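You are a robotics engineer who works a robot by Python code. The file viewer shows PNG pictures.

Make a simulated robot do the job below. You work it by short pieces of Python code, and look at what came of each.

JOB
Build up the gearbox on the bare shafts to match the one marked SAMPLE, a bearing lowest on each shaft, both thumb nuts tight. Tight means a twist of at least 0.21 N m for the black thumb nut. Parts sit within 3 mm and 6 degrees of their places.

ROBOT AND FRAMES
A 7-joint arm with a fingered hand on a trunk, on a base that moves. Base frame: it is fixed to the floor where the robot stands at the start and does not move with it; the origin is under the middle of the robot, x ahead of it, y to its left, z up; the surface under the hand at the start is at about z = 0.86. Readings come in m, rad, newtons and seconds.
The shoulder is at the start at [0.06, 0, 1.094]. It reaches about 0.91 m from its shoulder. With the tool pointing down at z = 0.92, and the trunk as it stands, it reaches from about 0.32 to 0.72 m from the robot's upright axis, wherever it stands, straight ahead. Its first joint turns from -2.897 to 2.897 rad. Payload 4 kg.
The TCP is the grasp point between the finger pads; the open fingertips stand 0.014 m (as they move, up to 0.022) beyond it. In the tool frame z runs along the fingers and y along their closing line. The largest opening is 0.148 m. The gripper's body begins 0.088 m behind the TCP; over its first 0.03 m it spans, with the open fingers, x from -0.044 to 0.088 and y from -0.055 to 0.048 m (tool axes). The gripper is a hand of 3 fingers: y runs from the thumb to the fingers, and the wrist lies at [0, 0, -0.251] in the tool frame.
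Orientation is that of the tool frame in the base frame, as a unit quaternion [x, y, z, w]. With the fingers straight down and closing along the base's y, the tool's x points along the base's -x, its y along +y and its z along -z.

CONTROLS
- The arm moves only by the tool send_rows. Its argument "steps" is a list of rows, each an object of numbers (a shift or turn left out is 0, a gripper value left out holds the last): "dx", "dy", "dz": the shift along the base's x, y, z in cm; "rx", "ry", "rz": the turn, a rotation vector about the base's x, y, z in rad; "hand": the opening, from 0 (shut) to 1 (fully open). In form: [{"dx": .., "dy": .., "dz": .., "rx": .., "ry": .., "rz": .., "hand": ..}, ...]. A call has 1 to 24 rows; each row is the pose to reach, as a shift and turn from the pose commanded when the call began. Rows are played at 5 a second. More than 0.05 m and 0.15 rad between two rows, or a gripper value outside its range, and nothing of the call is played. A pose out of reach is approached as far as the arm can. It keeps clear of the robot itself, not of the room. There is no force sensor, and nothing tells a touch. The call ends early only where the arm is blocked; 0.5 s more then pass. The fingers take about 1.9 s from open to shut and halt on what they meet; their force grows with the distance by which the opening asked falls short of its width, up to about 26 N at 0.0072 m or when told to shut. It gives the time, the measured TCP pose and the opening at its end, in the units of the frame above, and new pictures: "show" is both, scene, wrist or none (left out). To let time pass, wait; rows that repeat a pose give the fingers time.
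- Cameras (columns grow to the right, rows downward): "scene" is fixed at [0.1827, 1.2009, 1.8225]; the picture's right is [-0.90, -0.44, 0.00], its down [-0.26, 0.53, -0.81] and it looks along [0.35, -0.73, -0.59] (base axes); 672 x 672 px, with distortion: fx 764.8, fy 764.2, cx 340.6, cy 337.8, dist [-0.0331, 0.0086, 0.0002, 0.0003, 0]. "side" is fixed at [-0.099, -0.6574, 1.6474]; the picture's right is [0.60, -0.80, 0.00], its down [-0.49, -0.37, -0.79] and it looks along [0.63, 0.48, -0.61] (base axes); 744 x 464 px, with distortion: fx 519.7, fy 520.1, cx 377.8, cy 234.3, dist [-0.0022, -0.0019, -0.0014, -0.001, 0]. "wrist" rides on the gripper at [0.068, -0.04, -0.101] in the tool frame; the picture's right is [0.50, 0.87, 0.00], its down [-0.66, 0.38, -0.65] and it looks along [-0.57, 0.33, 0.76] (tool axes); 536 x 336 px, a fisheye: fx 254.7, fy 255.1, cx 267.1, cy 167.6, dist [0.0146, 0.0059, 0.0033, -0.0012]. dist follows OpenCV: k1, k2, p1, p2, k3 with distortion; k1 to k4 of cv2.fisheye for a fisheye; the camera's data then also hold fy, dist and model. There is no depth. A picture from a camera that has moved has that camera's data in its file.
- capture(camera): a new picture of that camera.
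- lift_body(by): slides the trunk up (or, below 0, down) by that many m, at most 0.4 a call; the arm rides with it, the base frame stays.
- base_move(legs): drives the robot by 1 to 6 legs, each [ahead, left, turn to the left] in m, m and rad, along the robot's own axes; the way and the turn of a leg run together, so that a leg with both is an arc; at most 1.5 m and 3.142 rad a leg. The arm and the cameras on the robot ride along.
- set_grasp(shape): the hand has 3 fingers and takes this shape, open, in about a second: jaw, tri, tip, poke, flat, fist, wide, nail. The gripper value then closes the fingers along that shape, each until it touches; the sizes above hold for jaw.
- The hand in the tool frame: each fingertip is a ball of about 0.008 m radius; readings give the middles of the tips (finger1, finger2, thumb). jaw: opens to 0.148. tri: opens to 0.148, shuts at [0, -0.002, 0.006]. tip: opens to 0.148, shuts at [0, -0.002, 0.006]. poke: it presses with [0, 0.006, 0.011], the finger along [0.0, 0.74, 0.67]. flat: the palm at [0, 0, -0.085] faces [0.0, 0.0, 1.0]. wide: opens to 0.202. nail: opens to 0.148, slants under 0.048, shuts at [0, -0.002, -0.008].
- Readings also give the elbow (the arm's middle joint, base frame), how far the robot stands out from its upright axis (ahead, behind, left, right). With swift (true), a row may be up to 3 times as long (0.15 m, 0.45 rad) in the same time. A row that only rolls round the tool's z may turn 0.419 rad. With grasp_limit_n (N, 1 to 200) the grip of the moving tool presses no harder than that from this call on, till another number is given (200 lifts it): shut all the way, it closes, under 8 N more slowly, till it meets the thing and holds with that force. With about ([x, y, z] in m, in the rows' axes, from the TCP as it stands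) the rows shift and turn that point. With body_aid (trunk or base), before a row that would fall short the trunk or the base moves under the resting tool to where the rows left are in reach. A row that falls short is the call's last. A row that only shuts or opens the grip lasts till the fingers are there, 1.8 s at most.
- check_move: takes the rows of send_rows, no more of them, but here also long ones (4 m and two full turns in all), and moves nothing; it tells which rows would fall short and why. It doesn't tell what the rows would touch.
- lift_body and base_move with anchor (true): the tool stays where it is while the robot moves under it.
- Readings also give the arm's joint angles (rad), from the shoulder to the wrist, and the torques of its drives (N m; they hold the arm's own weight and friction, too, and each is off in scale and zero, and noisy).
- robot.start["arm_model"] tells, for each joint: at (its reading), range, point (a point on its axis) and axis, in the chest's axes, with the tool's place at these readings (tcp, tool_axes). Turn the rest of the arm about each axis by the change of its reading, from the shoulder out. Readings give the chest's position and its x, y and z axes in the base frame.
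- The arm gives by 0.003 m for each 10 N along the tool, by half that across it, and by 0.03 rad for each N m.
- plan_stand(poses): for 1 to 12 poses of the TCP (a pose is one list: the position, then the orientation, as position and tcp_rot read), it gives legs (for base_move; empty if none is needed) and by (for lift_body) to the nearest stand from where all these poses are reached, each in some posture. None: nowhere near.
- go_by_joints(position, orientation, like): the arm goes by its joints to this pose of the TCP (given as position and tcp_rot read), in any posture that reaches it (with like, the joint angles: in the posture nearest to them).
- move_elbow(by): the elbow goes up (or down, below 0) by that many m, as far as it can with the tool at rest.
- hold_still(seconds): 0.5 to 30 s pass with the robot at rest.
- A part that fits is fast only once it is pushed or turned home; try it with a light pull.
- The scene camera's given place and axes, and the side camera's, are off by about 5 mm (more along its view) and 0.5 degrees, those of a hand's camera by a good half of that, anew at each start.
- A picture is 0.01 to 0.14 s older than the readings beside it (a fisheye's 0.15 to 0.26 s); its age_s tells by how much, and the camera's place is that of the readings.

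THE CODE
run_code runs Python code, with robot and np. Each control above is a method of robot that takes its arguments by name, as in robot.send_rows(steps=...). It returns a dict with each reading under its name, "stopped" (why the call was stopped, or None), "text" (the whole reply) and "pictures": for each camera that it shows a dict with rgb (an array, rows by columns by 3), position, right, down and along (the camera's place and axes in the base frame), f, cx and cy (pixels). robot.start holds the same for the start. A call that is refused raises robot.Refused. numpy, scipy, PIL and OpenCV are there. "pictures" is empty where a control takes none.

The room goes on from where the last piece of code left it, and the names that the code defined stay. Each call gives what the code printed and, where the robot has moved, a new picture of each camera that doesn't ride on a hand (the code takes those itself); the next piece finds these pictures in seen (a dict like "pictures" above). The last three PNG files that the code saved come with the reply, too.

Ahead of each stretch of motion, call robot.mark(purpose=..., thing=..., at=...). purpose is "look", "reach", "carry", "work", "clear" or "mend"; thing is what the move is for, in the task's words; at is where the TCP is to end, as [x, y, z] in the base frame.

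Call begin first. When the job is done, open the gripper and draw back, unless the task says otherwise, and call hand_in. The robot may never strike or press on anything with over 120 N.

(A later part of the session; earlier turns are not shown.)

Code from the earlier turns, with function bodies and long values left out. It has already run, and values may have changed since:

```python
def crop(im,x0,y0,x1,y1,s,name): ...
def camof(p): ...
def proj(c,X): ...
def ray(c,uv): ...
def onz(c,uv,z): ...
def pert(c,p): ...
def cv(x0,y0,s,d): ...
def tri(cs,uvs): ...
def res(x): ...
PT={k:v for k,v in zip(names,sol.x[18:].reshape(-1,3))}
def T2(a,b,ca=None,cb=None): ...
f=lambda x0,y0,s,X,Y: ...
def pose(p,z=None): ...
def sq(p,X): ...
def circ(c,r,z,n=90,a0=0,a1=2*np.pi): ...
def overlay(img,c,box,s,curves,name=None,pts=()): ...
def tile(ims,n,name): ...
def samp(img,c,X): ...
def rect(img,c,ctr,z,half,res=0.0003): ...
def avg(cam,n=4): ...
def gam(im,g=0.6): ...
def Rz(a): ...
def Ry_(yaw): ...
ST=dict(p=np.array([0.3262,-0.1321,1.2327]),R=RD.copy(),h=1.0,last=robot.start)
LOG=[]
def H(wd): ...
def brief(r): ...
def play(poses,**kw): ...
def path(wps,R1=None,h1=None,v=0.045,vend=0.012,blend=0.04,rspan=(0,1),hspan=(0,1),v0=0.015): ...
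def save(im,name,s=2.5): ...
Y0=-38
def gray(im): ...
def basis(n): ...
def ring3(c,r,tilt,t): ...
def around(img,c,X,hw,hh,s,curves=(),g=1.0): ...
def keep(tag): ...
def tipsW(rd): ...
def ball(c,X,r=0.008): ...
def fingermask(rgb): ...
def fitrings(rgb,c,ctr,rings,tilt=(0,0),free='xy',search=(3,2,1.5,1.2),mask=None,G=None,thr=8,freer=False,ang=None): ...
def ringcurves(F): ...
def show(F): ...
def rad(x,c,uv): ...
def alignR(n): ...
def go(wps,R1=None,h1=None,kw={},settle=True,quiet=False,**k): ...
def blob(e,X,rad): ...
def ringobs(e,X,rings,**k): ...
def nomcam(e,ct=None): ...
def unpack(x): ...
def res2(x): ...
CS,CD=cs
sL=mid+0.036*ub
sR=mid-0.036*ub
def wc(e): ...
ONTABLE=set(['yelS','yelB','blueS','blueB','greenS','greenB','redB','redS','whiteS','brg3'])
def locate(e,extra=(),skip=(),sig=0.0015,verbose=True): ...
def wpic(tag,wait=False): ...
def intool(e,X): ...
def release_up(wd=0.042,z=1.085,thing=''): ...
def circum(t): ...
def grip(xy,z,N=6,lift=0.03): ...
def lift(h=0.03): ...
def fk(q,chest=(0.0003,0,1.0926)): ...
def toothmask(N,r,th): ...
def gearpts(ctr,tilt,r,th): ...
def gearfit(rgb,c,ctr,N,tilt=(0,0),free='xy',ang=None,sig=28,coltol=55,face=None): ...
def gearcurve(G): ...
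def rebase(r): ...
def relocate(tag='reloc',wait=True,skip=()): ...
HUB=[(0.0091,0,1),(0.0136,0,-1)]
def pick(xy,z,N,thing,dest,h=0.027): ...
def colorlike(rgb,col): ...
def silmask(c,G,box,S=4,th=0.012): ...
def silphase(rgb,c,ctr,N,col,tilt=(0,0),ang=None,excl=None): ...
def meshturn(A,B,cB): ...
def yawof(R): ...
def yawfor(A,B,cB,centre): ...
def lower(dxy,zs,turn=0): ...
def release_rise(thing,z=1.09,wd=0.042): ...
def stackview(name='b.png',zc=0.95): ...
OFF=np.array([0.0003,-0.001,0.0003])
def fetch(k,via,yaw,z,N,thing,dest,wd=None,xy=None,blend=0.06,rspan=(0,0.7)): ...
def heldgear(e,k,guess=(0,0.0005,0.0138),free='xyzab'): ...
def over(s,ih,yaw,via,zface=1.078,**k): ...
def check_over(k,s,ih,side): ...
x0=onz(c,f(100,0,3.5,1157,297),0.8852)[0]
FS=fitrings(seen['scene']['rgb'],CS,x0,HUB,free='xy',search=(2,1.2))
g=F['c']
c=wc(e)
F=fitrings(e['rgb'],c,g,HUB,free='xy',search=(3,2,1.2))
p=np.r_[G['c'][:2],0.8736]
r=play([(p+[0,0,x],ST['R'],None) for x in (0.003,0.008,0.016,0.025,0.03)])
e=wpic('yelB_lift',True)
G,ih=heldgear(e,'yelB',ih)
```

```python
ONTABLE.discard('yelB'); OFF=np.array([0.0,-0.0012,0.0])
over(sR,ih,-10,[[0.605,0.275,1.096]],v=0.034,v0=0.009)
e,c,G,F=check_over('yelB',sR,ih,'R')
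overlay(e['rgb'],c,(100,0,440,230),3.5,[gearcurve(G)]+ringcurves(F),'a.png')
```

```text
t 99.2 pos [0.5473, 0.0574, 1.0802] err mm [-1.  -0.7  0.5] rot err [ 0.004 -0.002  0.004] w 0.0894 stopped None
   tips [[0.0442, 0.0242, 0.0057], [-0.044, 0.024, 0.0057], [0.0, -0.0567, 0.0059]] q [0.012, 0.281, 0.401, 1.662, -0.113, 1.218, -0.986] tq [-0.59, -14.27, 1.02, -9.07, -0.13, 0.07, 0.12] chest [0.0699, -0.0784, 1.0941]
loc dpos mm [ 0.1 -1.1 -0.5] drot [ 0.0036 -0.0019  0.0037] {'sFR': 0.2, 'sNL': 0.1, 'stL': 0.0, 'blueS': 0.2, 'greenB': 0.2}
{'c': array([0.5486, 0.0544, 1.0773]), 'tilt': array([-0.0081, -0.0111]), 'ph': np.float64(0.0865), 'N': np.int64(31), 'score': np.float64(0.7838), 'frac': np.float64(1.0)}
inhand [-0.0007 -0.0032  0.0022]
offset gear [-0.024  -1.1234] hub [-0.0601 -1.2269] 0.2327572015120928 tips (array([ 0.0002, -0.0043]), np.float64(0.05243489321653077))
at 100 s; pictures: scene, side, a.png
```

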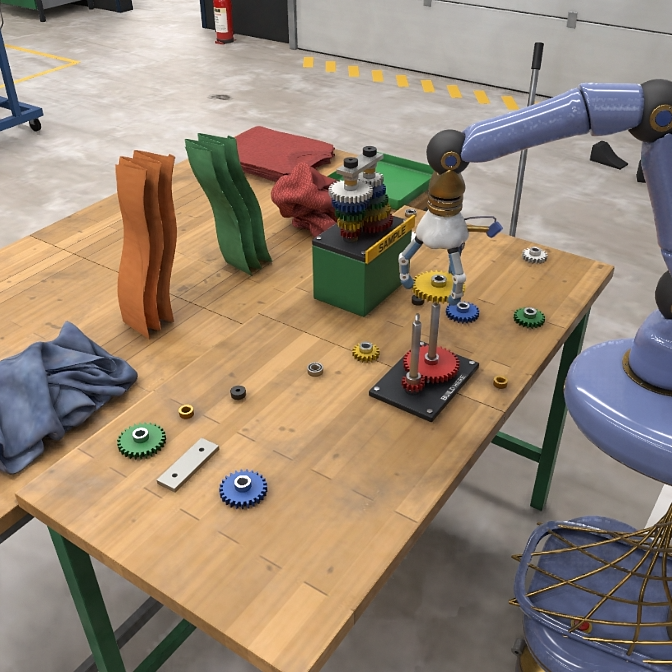

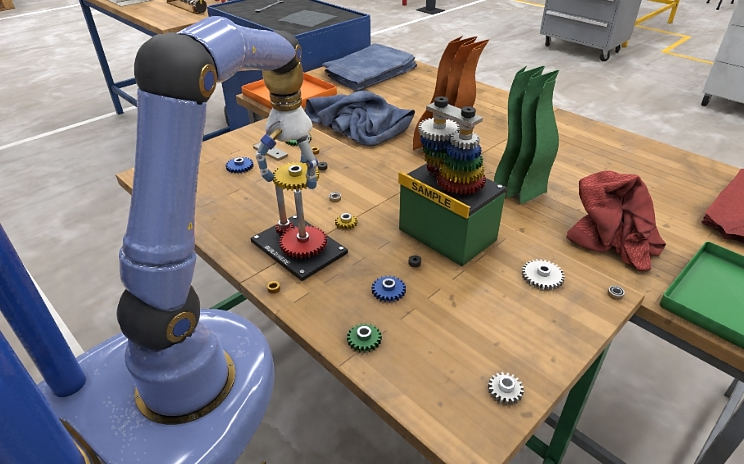

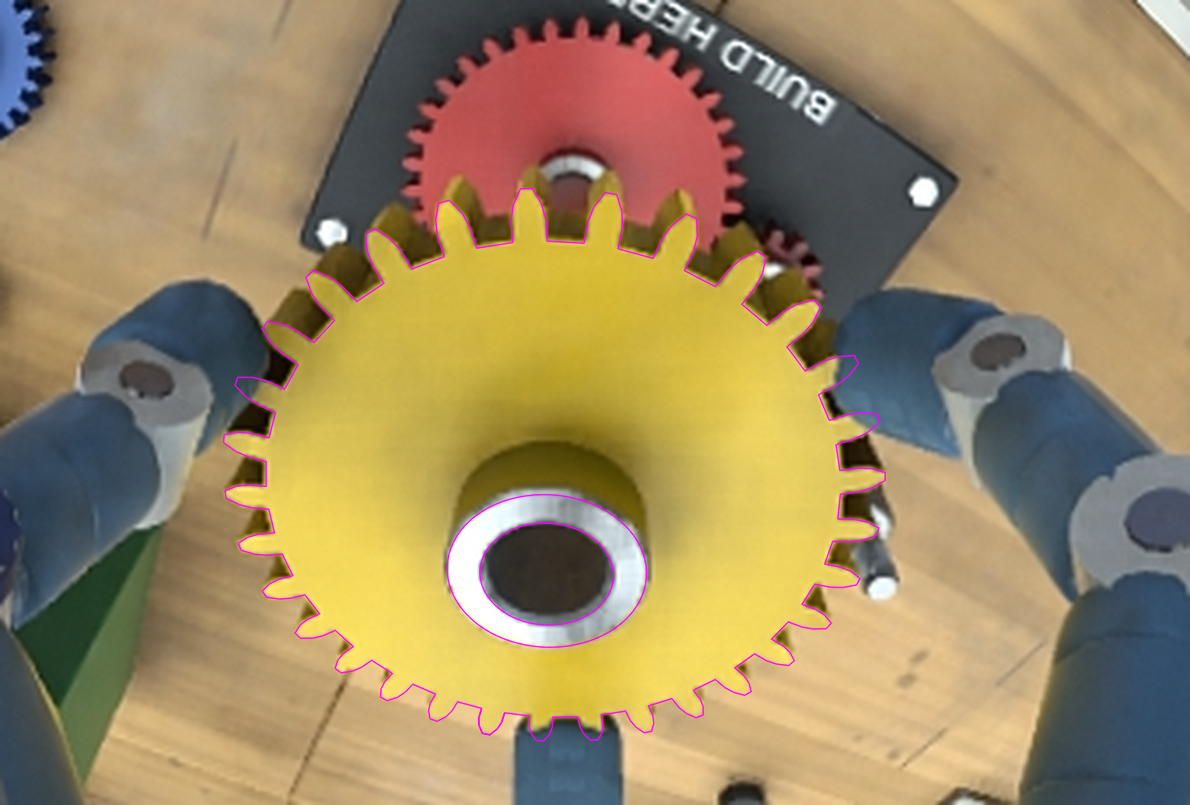

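```python
ZS_RIM=[1.073,1.063,1.054,1.048,1.042,1.034,1.023,1.008,0.993,0.980,0.973]
lower(np.array([0.0,0.0015]),ZS_RIM)
e=wpic('yelB_low'); G,ih=heldgear(e,'yelB',intool(LOG[-2],G['c']))
if abs(ih[2]-0.002)<0.003 and np.abs(G['tilt']).max()<0.05:
    release_rise('big yellow gear',wd=0.108)
    e=wpic('after_yelB'); c=locate(e,sig=0.003)
    A=gearfit(e['rgb'],c,np.r_[sR,0.9215],31,free='xyz'); show(A); SEAT=A
    overlay(e['rgb'],c,(150,0,400,170),5,[gearcurve(A)],'a.png')
else: save(e['rgb'],'a.png')
```

```text
t 102.3 pos [0.5478, 0.0609, 0.9744] err mm [-0.5  1.3  1.4] rot err [-0.    -0.002  0.006] w 0.0878 stopped None
   tips [[0.0443, 0.0199, 0.0057], [-0.044, 0.024, 0.0057], [-0.0001, -0.0556, 0.0056]] q [-0.023, 0.408, 0.374, 1.833, -0.183, 0.932, -0.923] tq [1.89, -12.69, -1.49, -6.21, -0.97, 0.4, 0.07] chest [0.07, -0.0785, 1.0932]
{'c': array([0.5497, 0.0541, 0.9697]), 'tilt': array([-0.0058, -0.0366]), 'ph': np.float64(0.1305), 'N': np.int64(31), 'score': np.float64(0.7729), 'frac': np.float64(0.7809)}
inhand [-0.0024 -0.0052  0.0033]
loc dpos mm [-1.4 -1.5 -3.2] drot [ 0.0042 -0.0037  0.0029] {'sFR': 0.1, 'sFL': 0.3, 'sNL': 0.2, 'shL': 0.2, 'shR': 0.1, 'stL': 0.2, 'stR': 0.1, 'blueS': 0.0, 'brg3': 0.1, 'greenB': 0.4, 'yelS': 0.1}
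{'c': array([0.5489, 0.0554, 0.921 ]), 'tilt': array([0., 0.]), 'ph': np.float64(0.1068), 'N': np.int64(31), 'score': np.float64(0.9311), 'frac': np.float64(0.8911)}
at 105 s; pictures: scene, side, a.png
```

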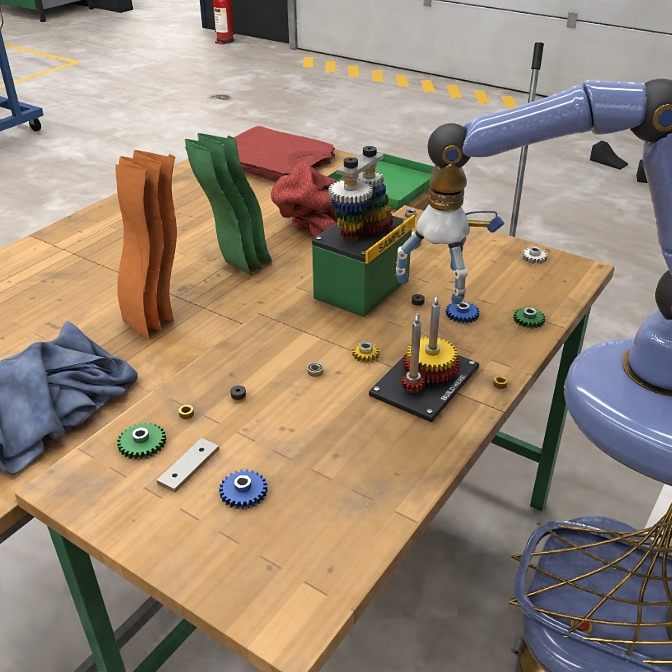

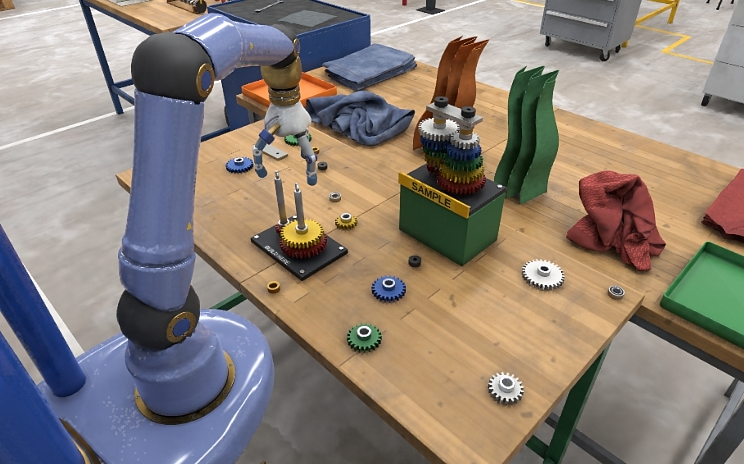

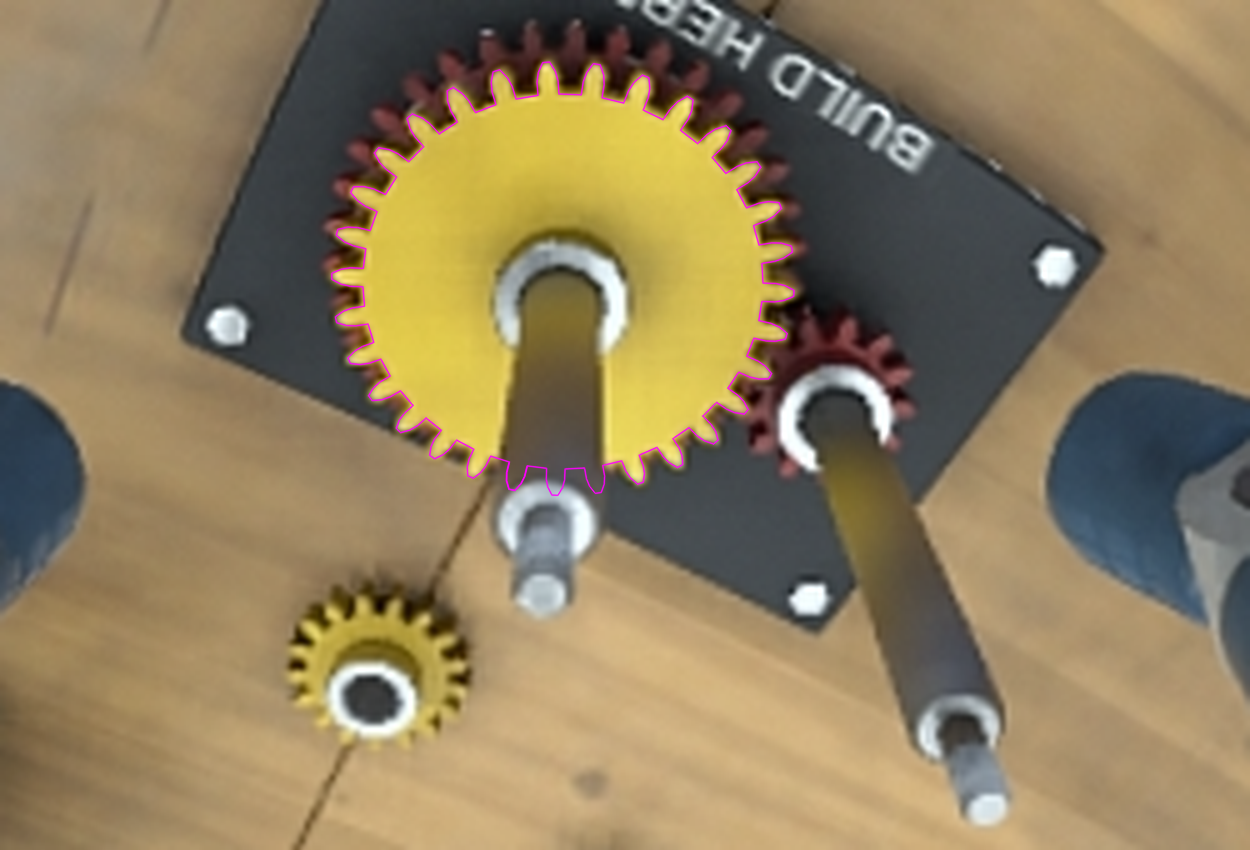

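```python
OFF=np.array([0.0,-0.001,0.0007])
e=fetch('yelS',[[0.66,0.05,1.09]],-38,0.8745,10,'small yellow gear',[*sL,0.973],wd=0.072,blend=0.05)
G,ih=heldgear(e,'yelS',(0,0,0.0012))
F=fitrings(e['rgb'],wc(e),G['c']+[0,0,0.012],HUB,free='xy',search=(2,1.2)); show(F)
print('yaw',yawfor(SEAT,G,sL,-58))
overlay(e['rgb'],wc(e),(120,20,420,260),3,[gearcurve(G)]+ringcurves(F),'a.png')
```

```text
t 109.2 pos [0.6922, 0.047, 0.8745] err mm [-0.8 -0.7  0.7] rot err [ 0.008 -0.001  0.003] w 0.0502 stopped None
   tips [[0.03, 0.0169, 0.0058], [-0.0283, 0.0159, 0.0056], [0.0006, -0.0313, 0.0055]] q [-0.091, 0.913, 0.218, 1.253, -0.195, 0.993, -0.576] tq [-0.1, -18.3, 1.11, -6.45, -0.09, -0.01, 0.05] chest [0.0701, -0.079, 1.0931]
fk [0.6936 0.0469 0.8746]
t 110.7 pos [0.6939, 0.0483, 0.9102] err mm [0.9 0.6 1.4] rot err [ 0.009 -0.003  0.003] w 0.0305 stopped None
   tips [[0.0193, 0.0116, 0.0052], [-0.0195, 0.0112, 0.0059], [0.0006, -0.0221, 0.0051]] q [-0.091, 0.86, 0.225, 1.236, -0.187, 1.061, -0.579] tq [-0.64, -17.97, 1.14, -6.6, -0.08, 0.08, 0.04] chest [0.0701, -0.079, 1.0931]
circum (array([0.    , 0.0003]), np.float64(0.022370651258121342))
code37:33: RuntimeWarning: Mean of empty slice.
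  def sc(l,m): l=l-l.mean(); m=m-m.mean(); return (l*m).sum()/np.sqrt((l*l).sum()*(m*m).sum()+1e-12)
numpy/_core/_methods.py:144: RuntimeWarning: invalid value encountered in scalar divide
  ret = ret.dtype.type(ret / rcount)
{'c': array([0.693 , 0.0477, 0.9076]), 'tilt': array([0., 0.]), 'ph': np.float64(0.0), 'N': np.int64(17), 'score': np.float64(0.0), 'frac': np.float64(0.0)}
inhand [ 0.     -0.      0.0012]
{'c': array([0.6933, 0.0475, 0.9196]), 'tilt': array([0., 0.]), 'r': array([0.0091, 0.0136]), 'med': np.float64(0.4189), 'n': np.int64(30), 'rings': ''}
yaw -50.06493532746336
at 111 s; pictures: scene, side, a.png
```

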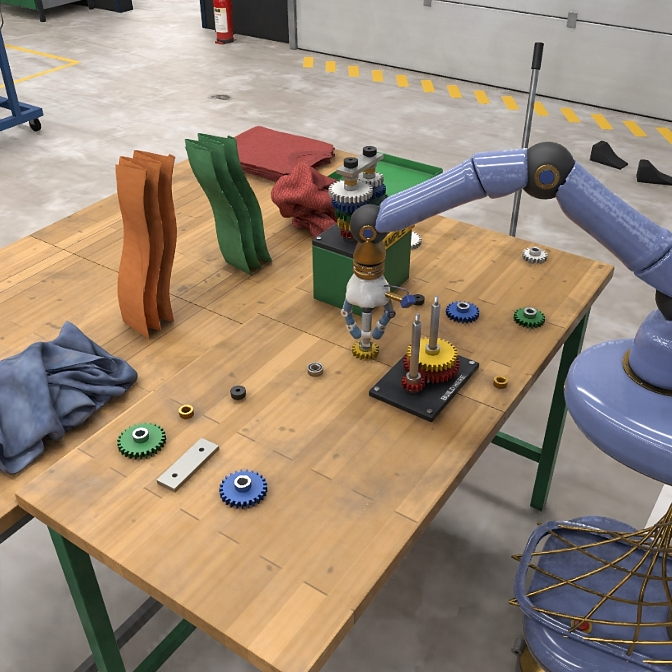

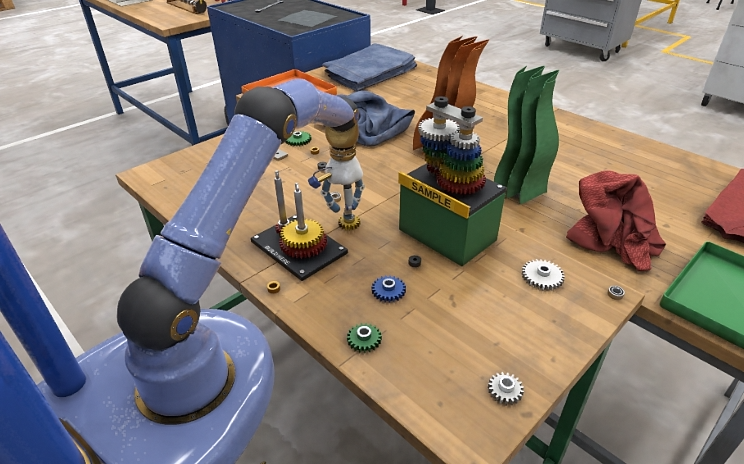

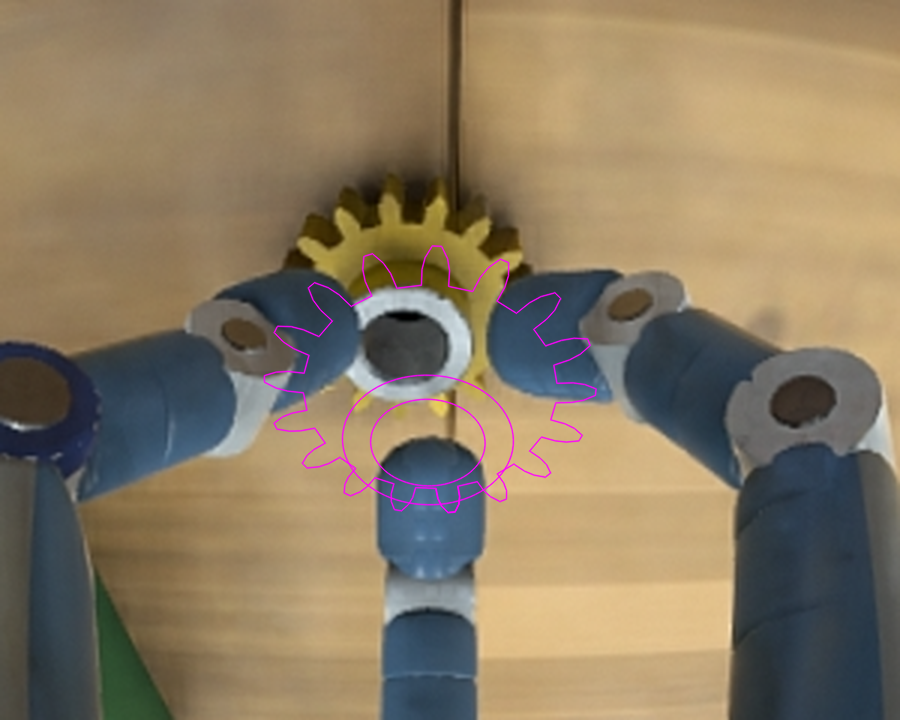

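```python
c=wc(e); x0=onz(c,f(120,20,3,405,344),0.8845)[0]
F=fitrings(e['rgb'],c,x0,HUB,free='xy',mask=fingermask(e['rgb']),search=(3,2,1.2)); show(F)
FS=fitrings(seen['scene']['rgb'],CS,np.r_[x0[:2],0.8852],HUB,free='xy',search=(2,1.2)); show(FS)
xy=(F['c'][:2]+FS['c'][:2]-OFF[:2])/2; print(xy)
robot.mark(purpose='mend',thing='small yellow gear that slipped from the grip',at=[float(xy[0]),float(xy[1]),0.885])
p=np.r_[xy,0.8848]
r=play([(ST['p'],ST['R'],H(0.044))]+[(np.r_[xy,z],ST['R'],None) for z in (0.899,0.890,0.886,0.8848)]); brief(r)
r=play([(p,ST['R'],0.0)],grasp_limit_n=11); brief(r)
for i in range(3):
    r=robot.hold_still(seconds=0.5); ST['last']=r; print(r['t'],r['gripper_width'],r['fingertips'])
e=wpic('yelS_grip'); G,ih=heldgear(e,'yelS',(0,0,0.0125),free='xyz')
overlay(e['rgb'],wc(e),(170,40,370,220),5,[gearcurve(G)],'a.png')
```

```text
{'c': array([0.6978, 0.0413, 0.8845]), 'tilt': array([0., 0.]), 'r': array([0.0091, 0.0136]), 'med': np.float64(0.216), 'n': np.int64(179), 'rings': ''}
{'c': array([0.7011, 0.0417, 0.8852]), 'tilt': array([0., 0.]), 'r': array([0.0091, 0.0136]), 'med': np.float64(0.3456), 'n': np.int64(137), 'rings': ''}
[0.6995 0.042 ]
t 112.8 pos [0.6995, 0.0413, 0.8848] err mm [ 0.  -0.7  0. ] rot err [ 0.008 -0.003  0.003] w 0.0427 stopped None
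   tips [[0.0259, 0.0147, 0.0063], [-0.0268, 0.0154, 0.0063], [0.0002, -0.0299, 0.0061]] q [-0.084, 0.911, 0.218, 1.22, -0.192, 1.028, -0.592] tq [-0.3, -18.39, 1.2, -6.68, -0.05, -0.09, 0.05] chest [0.0701, -0.079, 1.0931]
t 113.8 pos [0.6995, 0.0412, 0.8853] err mm [ 0.  -0.8  0.5] rot err [ 0.01  -0.001  0.003] w 0.0359 stopped None
   tips [[0.0248, 0.0138, 0.0067], [-0.0244, 0.014, 0.0076], [0.0001, -0.0268, 0.0059]] q [-0.082, 0.909, 0.22, 1.22, -0.192, 1.028, -0.592] tq [0.05, -17.91, 1.51, -6.11, -0.01, 0.04, 0.01] chest [0.07, -0.08, 1.0924]
114.3 0.0359 [[0.0248, 0.0138, 0.0067], [-0.0244, 0.014, 0.0076], [0.0001, -0.0268, 0.0059]]
114.8 0.0359 [[0.0248, 0.0138, 0.0067], [-0.0244, 0.014, 0.0076], [0.0001, -0.0268, 0.0059]]
115.3 0.0359 [[0.0248, 0.0138, 0.0067], [-0.0244, 0.014, 0.0076], [0.0001, -0.0268, 0.0059]]
{'c': array([0.6996, 0.0414, 0.871 ]), 'tilt': array([0., 0.]), 'ph': np.float64(0.1485), 'N': np.int64(17), 'score': np.float64(0.5363), 'frac': np.float64(0.402)}
inhand [-0.0005 -0.0004  0.0138]
at 115 s; pictures: scene, side, a.png
```

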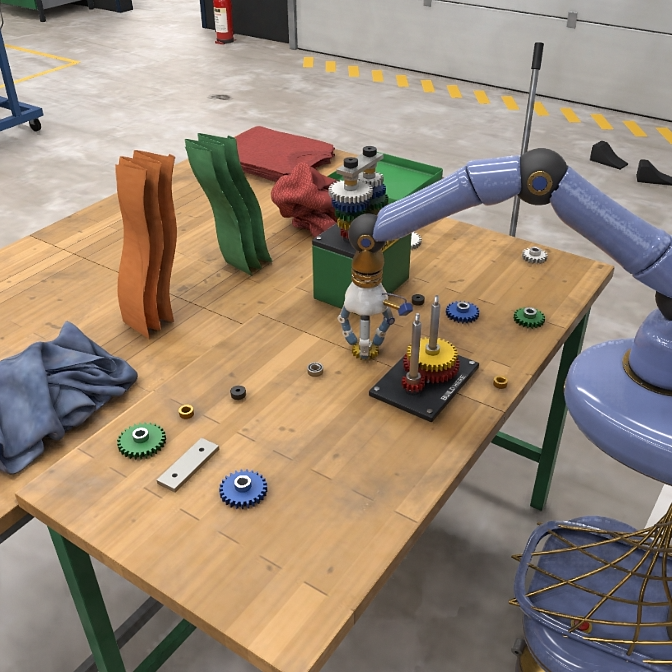

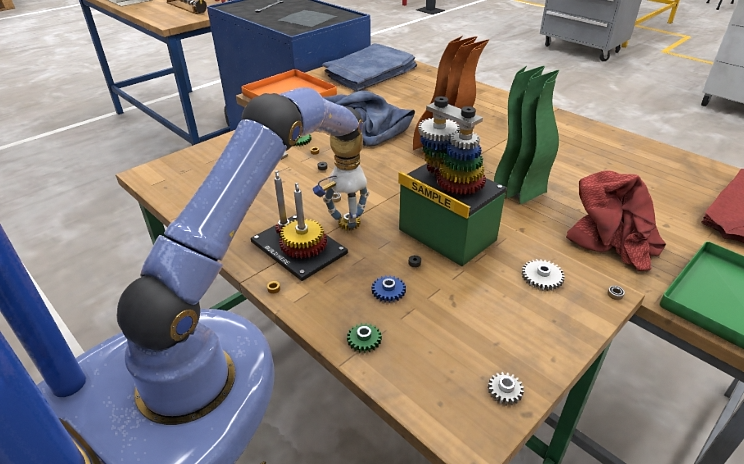

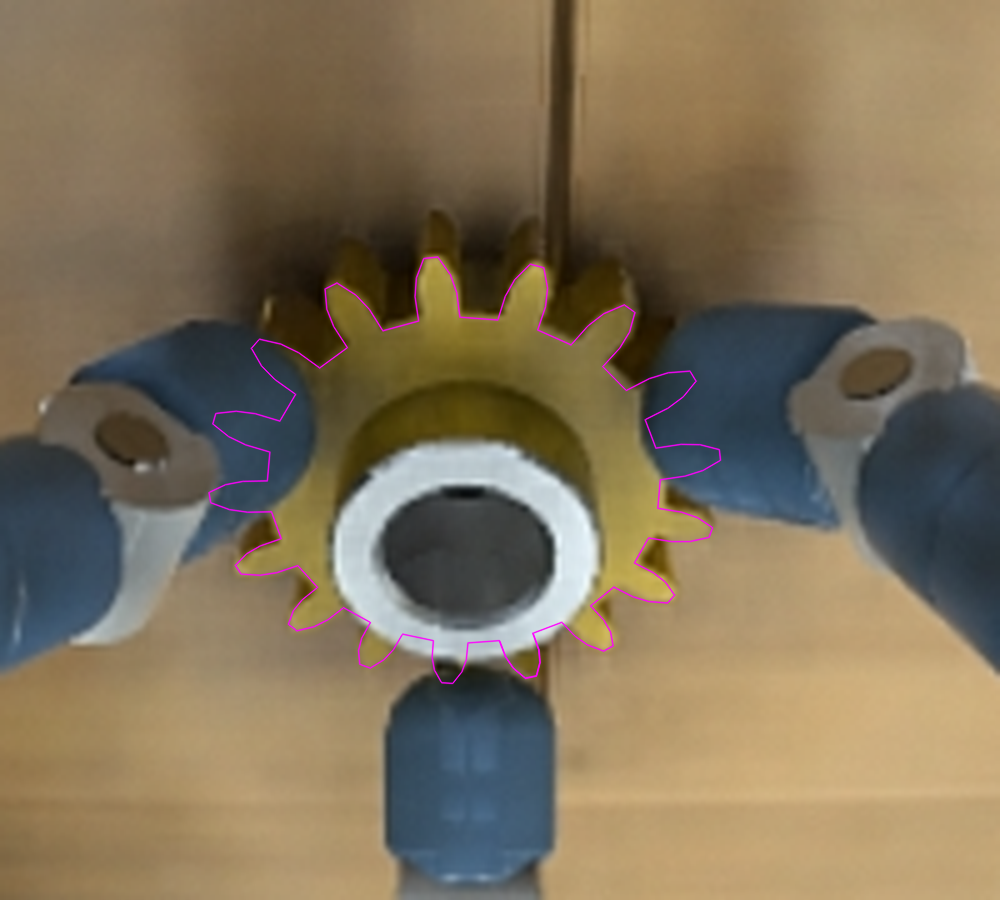

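```python
p=ST['p']+[0,0,0.0017]
r=play([(p,ST['R'],None)]*2); brief(r)
for i in range(2):
    r=robot.hold_still(seconds=0.5); ST['last']=r; print(r['t'],r['gripper_width'],r['fingertips'])
e=wpic('yelS_grip'); c=wc(e)
F=fitrings(e['rgb'],c,np.r_[xy,0.8845],HUB,free='xyz',mask=fingermask(e['rgb']),search=(3,2,1.2)); show(F); print(intool(e,F['c']))
G=silphase(e['rgb'],c,F['c']-[0,0,0.012],17,'yel'); show(G)
overlay(e['rgb'],wc(e),(170,40,370,220),5,[gearcurve(G)]+ringcurves(F),'a.png')
```

```text
t 115.8 pos [0.6992, 0.0422, 0.8868] err mm [-0.3  0.2  0.3] rot err [ 0.01  -0.001  0.003] w 0.0357 stopped None
   tips [[0.0257, 0.014, 0.0072], [-0.0244, 0.014, 0.0076], [0.0001, -0.0268, 0.0059]] q [-0.082, 0.909, 0.22, 1.22, -0.192, 1.03, -0.592] tq [-0.67, -19.17, 0.91, -6.9, -0.09, 0.02, 0.07] chest [0.0702, -0.0799, 1.0924]
116.3 0.0356 [[0.0257, 0.014, 0.0072], [-0.0244, 0.014, 0.0076], [0.0001, -0.0268, 0.0059]]
116.8 0.0356 [[0.0257, 0.014, 0.0072], [-0.0244, 0.014, 0.0076], [0.0001, -0.0268, 0.0059]]
{'c': array([0.6987, 0.0424, 0.8861]), 'tilt': array([0., 0.]), 'r': array([0.0091, 0.0136]), 'med': np.float64(0.2572), 'n': np.int64(222), 'rings': ''}
[ 0.0008 -0.0002  0.0004]
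{'c': array([0.6987, 0.0424, 0.8741]), 'tilt': array([0, 0]), 'N': np.int64(17), 'ph': np.float64(0.168), 'score': np.float64(0.2366), 'n': np.int64(2104)}
at 117 s; pictures: scene, side, a.png
```

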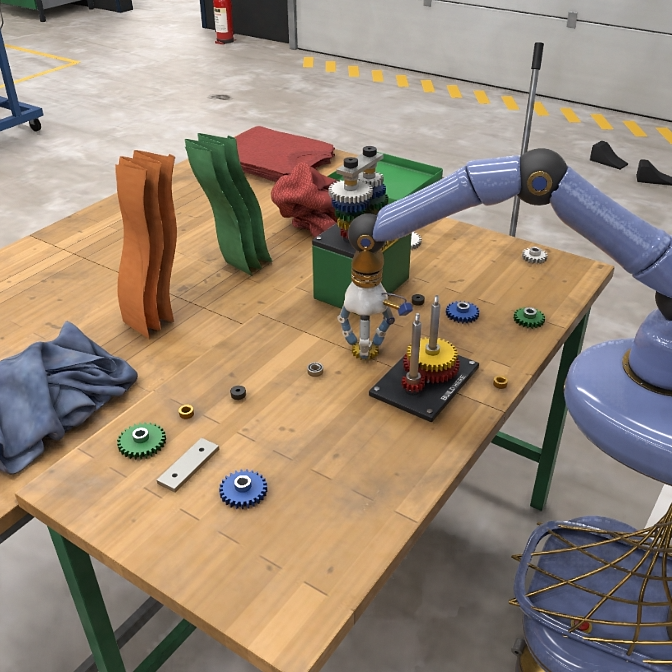

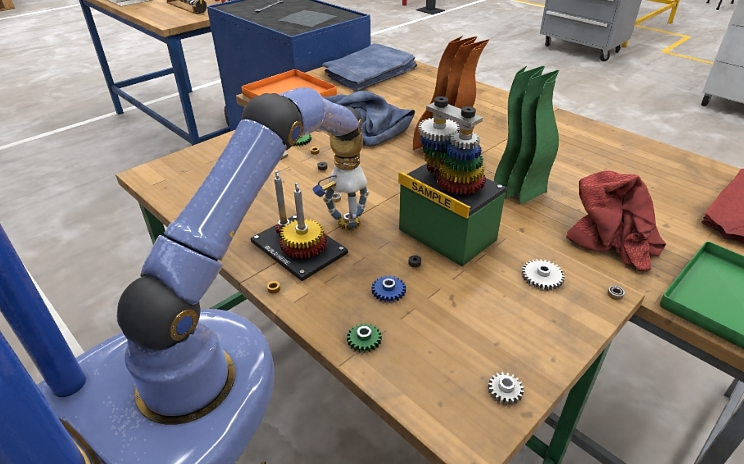

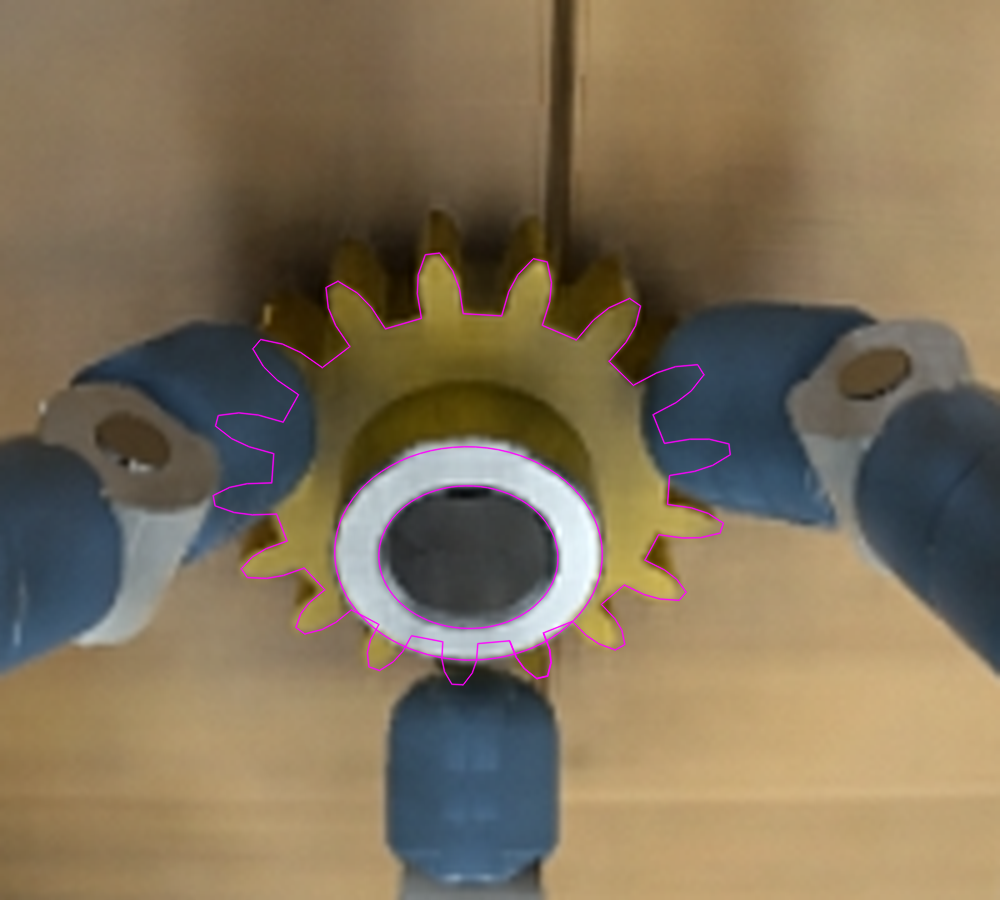

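```python
p=ST['p']+[-0.0005,0,0.0006]
r=play([(p,ST['R'],H(0.042))]); r=play([(p,ST['R'],None)]); brief(r)
e=wpic('yelS_open'); c=wc(e)
F=fitrings(e['rgb'],c,np.r_[xy,0.885],HUB,free='xyz',mask=fingermask(e['rgb']),search=(3,2,1.2)); show(F); print(intool(e,F['c']))
G,ih=heldgear(e,'yelS',(0,0,0.0135),free='xyz')
r=play([(p,ST['R'],0.0)],grasp_limit_n=11); brief(r)
for i in range(2):
    r=robot.hold_still(seconds=0.5); ST['last']=r; print(r['t'],r['gripper_width'],r['fingertips'])
e=wpic('yelS_grip'); c=wc(e)
F=fitrings(e['rgb'],c,np.r_[xy,0.8845],HUB,free='xyz',mask=fingermask(e['rgb']),search=(3,2,1.2)); show(F); print(intool(e,F['c']))
overlay(e['rgb'],wc(e),(170,40,370,220),5,ringcurves(F),'a.png')
```

```text
t 117.9 pos [0.6984, 0.0429, 0.8869] err mm [-0.6  0.9 -0.2] rot err [ 0.008 -0.003  0.003] w 0.0424 stopped None
   tips [[0.0247, 0.0145, 0.0061], [-0.0241, 0.015, 0.0062], [-0.0007, -0.0291, 0.0067]] q [-0.084, 0.909, 0.218, 1.216, -0.192, 1.031, -0.592] tq [-0.19, -18.75, 1.14, -6.37, -0.01, -0.04, 0.05] chest [0.0701, -0.0799, 1.0924]
{'c': array([0.6983, 0.0413, 0.8849]), 'tilt': array([0., 0.]), 'r': array([0.0091, 0.0136]), 'med': np.float64(0.2104), 'n': np.int64(226), 'rings': ''}
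[ 0.     -0.001   0.0022]
{'c': array([0.698 , 0.0411, 0.8732]), 'tilt': array([0., 0.]), 'ph': np.float64(0.1487), 'N': np.int64(17), 'score': np.float64(0.6011), 'frac': np.float64(0.6127)}
inhand [ 0.0002 -0.0013  0.0139]
t 118.8 pos [0.6983, 0.043, 0.887] err mm [-0.7  1.  -0.1] rot err [ 0.008 -0.003  0.003] w 0.0329 stopped None
   tips [[0.0174, 0.0099, 0.0065], [-0.0242, 0.0143, 0.0062], [-0.0004, -0.0266, 0.006]] q [-0.084, 0.909, 0.218, 1.216, -0.192, 1.033, -0.592] tq [0.04, -18.32, 1.0, -6.36, -0.16, 0.12, 0.0] chest [0.0701, -0.0799, 1.0924]
119.3 0.032 [[0.0117, 0.0087, 0.0036], [-0.0178, 0.0109, 0.0033], [-0.0002, -0.0209, 0.0034]]
119.8 0.0303 [[0.013, 0.0078, 0.0056], [-0.0183, 0.0098, 0.0036], [0.0, -0.0219, 0.0038]]
{'c': array([0.7027, 0.0395, 0.8805]), 'tilt': array([0., 0.]), 'r': array([0.0091, 0.0136]), 'med': np.float64(0.4599), 'n': np.int64(51), 'rings': ''}
[-0.0045  0.0003  0.0066]
at 120 s; pictures: scene, side, a.png
```

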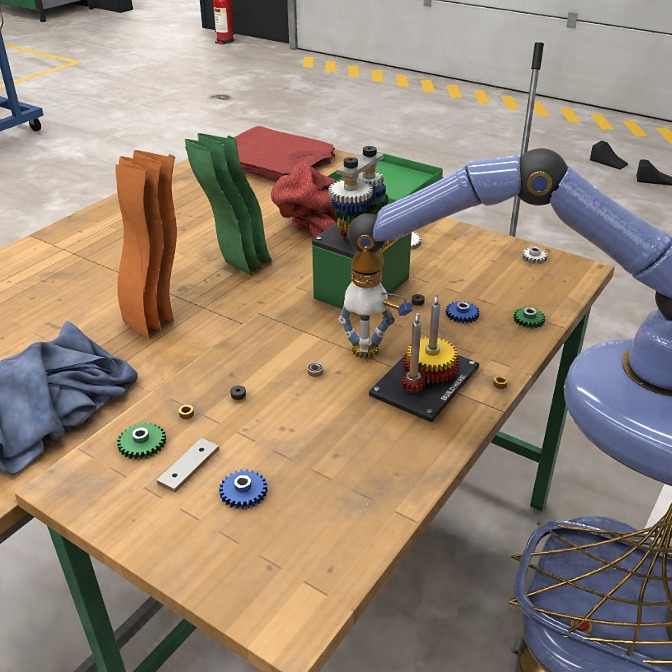

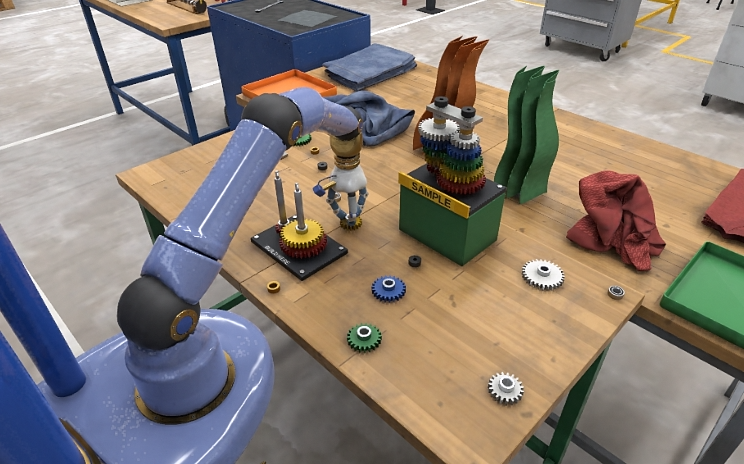

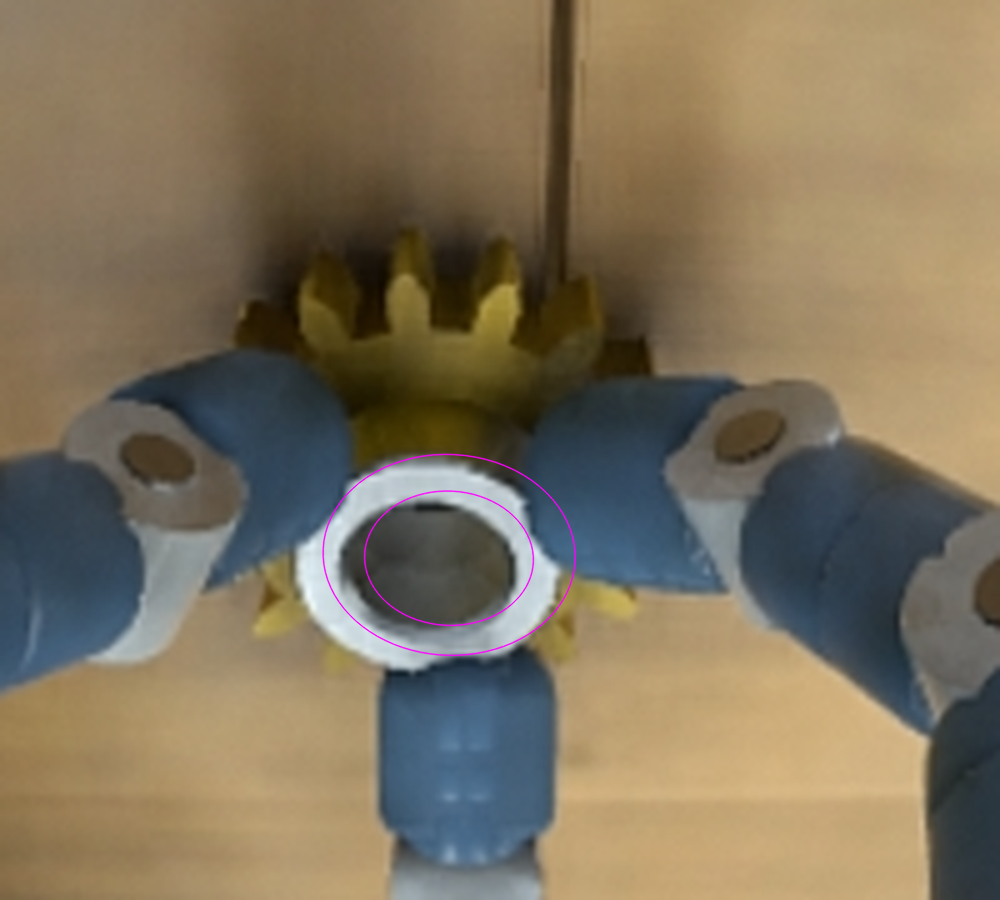

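```python
x0=onz(c,f(170,40,5,428,565),0.8852)[0]
F=fitrings(e['rgb'],c,x0,HUB,free='xyzab',mask=fingermask(e['rgb']),search=(2,1.2)); show(F); print(x0)
p=np.r_[x0[:2],0.889]
r=play([(ST['p'],ST['R'],H(0.042)),(p,ST['R'],None),(p,ST['R'],None)]); brief(r)
e=wpic('yelS_open'); c=wc(e)
F=fitrings(e['rgb'],c,x0,HUB,free='xyz',mask=fingermask(e['rgb']),search=(4,3,2,1.2)); show(F); print(intool(e,F['c']))
r=play([(p,ST['R'],0.0)],grasp_limit_n=3); brief(r)
e=wpic('yelS_touch')
overlay(e['rgb'],wc(e),(170,40,370,220),5,ringcurves(F),'a.png')
```

```text
{'c': array([0.6996, 0.0379, 0.8865]), 'tilt': array([ 0.0054, -0.0034]), 'r': array([0.0091, 0.0136]), 'med': np.float64(0.1979), 'n': np.int64(169), 'rings': ''}
[0.6994 0.0379 0.8852]
t 121.5 pos [0.6997, 0.0368, 0.8883] err mm [ 0.3 -1.1 -0.7] rot err [ 0.008 -0.003  0.003] w 0.0423 stopped None
   tips [[0.0246, 0.0147, 0.0058], [-0.0251, 0.014, 0.0048], [-0.0005, -0.0273, 0.0065]] q [-0.075, 0.904, 0.22, 1.22, -0.192, 1.033, -0.6] tq [-0.26, -18.93, 1.26, -6.48, -0.01, -0.04, 0.05] chest [0.0701, -0.0799, 1.0924]
{'c': array([0.7002, 0.0373, 0.885 ]), 'tilt': array([0., 0.]), 'r': array([0.0091, 0.0136]), 'med': np.float64(0.2196), 'n': np.int64(220), 'rings': ''}
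[-0.001 -0.     0.004]
t 122.8 pos [0.6998, 0.0368, 0.8878] err mm [ 0.4 -1.1 -1.2] rot err [ 0.008 -0.003  0.003] w 0.0242 stopped None
   tips [[0.0168, 0.0102, 0.0065], [-0.017, 0.0101, 0.0055], [0.0004, -0.0188, 0.0056]] q [-0.075, 0.904, 0.22, 1.22, -0.192, 1.033, -0.599] tq [-0.07, -18.68, 1.1, -6.44, -0.06, 0.03, 0.05] chest [0.0703, -0.0799, 1.0924]
at 123 s; pictures: scene, side, a.png
```

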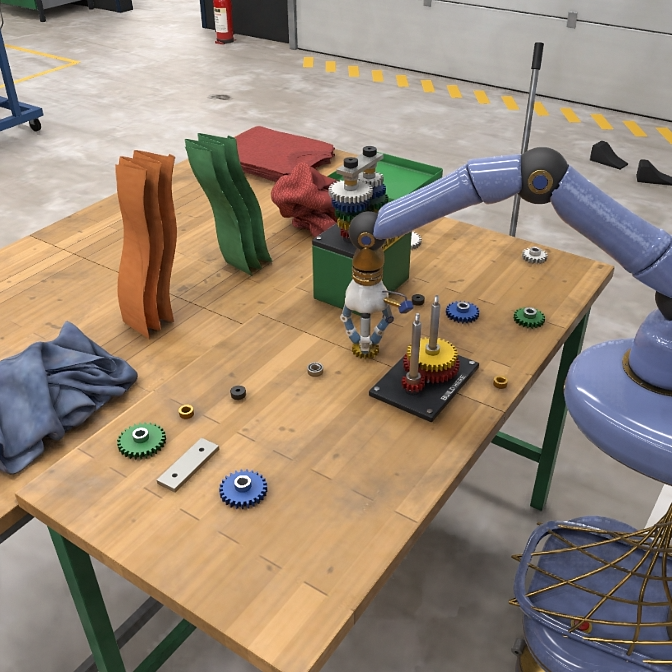

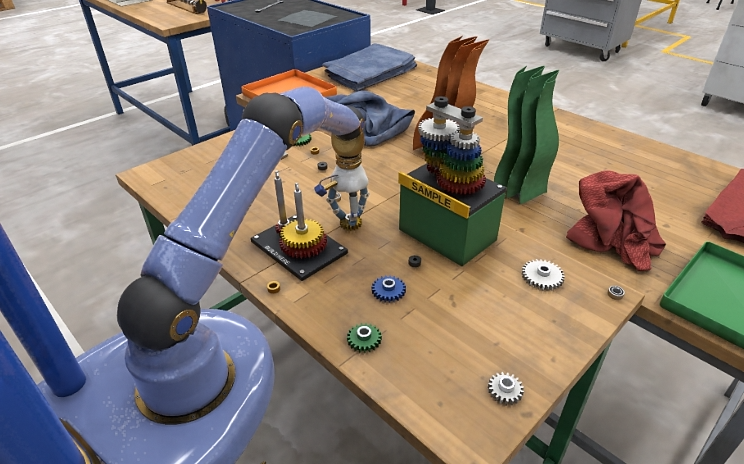

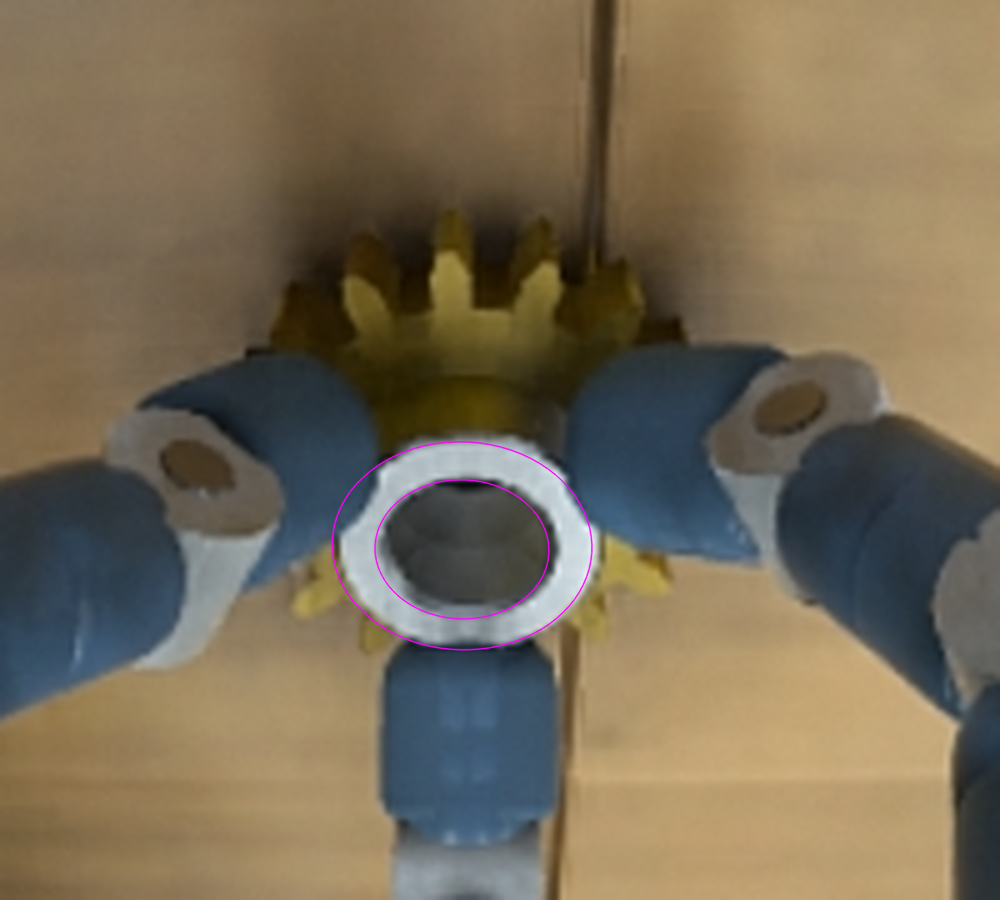

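```python
p=ST['p']+[0,0,-0.0033]
r=play([(p,ST['R'],None)]*2); brief(r)
r=play([(p,ST['R'],0.0)]*3,grasp_limit_n=12); brief(r)
e=wpic('yelS_grip'); c=wc(e)
F=fitrings(e['rgb'],c,x0,HUB,free='xyz',mask=fingermask(e['rgb']),search=(3,2,1.2)); show(F); print(intool(e,F['c']))
robot.mark(purpose='carry',thing='small yellow gear onto the left shaft',at=[float(sL[0]),float(sL[1]),0.973])
r=play([(p+[0,0,x],ST['R'],None) for x in (0.001,0.002,0.004,0.008,0.015,0.023,0.03)]); brief(r); print(circum(r['fingertips']))
e=wpic('yelS_lift'); c=wc(e)
F=fitrings(e['rgb'],c,ST['p']+[0,0,-0.001],HUB,free='xyzab',mask=fingermask(e['rgb']),search=(3,2,1.2)); show(F); print(intool(e,F['c']))
G,ih=heldgear(e,'yelS',intool(e,F['c'])+[0,0,0.012],free='xy')
overlay(e['rgb'],wc(e),(170,40,370,220),5,ringcurves(F)+[gearcurve(G)],'a.png')
```

```text
t 123.3 pos [0.6997, 0.0371, 0.8884] err mm [ 0.3 -0.8  2.7] rot err [ 0.009 -0.003  0.003] w 0.0251 stopped None
   tips [[0.0165, 0.0095, 0.0046], [-0.0176, 0.009, 0.0054], [-0.0007, -0.019, 0.0055]] q [-0.075, 0.904, 0.22, 1.225, -0.192, 1.028, -0.599] tq [-0.01, -17.2, 1.05, -4.92, -0.05, 0.23, 0.03] chest [0.07, -0.0799, 1.0925]
t 124.1 pos [0.6996, 0.0371, 0.888] err mm [ 0.2 -0.8  2.3] rot err [ 0.008 -0.003  0.003] w 0.024 stopped None
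   tips [[0.0157, 0.0105, 0.0059], [-0.0164, 0.0105, 0.0047], [-0.0002, -0.0174, 0.0055]] q [-0.075, 0.904, 0.218, 1.225, -0.192, 1.028, -0.599] tq [0.18, -16.7, 0.83, -5.15, -0.07, 0.41, 0.09] chest [0.0701, -0.0799, 1.0924]
{'c': array([0.6991, 0.0381, 0.8846]), 'tilt': array([0., 0.]), 'r': array([0.0091, 0.0136]), 'med': np.float64(0.2235), 'n': np.int64(167), 'rings': ''}
[ 0.0003 -0.0001  0.0011]
t 126.0 pos [0.6997, 0.0378, 0.917] err mm [ 0.3 -0.1  1.3] rot err [ 0.008 -0.003  0.003] w 0.0236 stopped None
   tips [[0.016, 0.0083, 0.0047], [-0.0159, 0.0087, 0.0048], [-0.0002, -0.0174, 0.0055]] q [-0.075, 0.866, 0.225, 1.204, -0.185, 1.089, -0.602] tq [0.11, -19.23, 1.25, -7.5, -0.09, 0.07, 0.0] chest [0.0703, -0.0798, 1.0924]
(array([-0.0001,  0.0005]), np.float64(0.017862406899377205))
{'c': array([0.6995, 0.0376, 0.9129]), 'tilt': array([-0.031 ,  0.0128]), 'r': array([0.0091, 0.0136]), 'med': np.float64(0.3098), 'n': np.int64(170), 'rings': ''}
[-0.0003 -0.0002  0.0028]
{'c': array([0.7019, 0.039 , 0.9009]), 'tilt': array([0., 0.]), 'ph': np.float64(0.2261), 'N': np.int64(17), 'score': np.float64(0.4043), 'frac': np.float64(0.3578)}
inhand [-0.0014  0.0024  0.0148]
at 126 s; pictures: scene, side, a.png
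```

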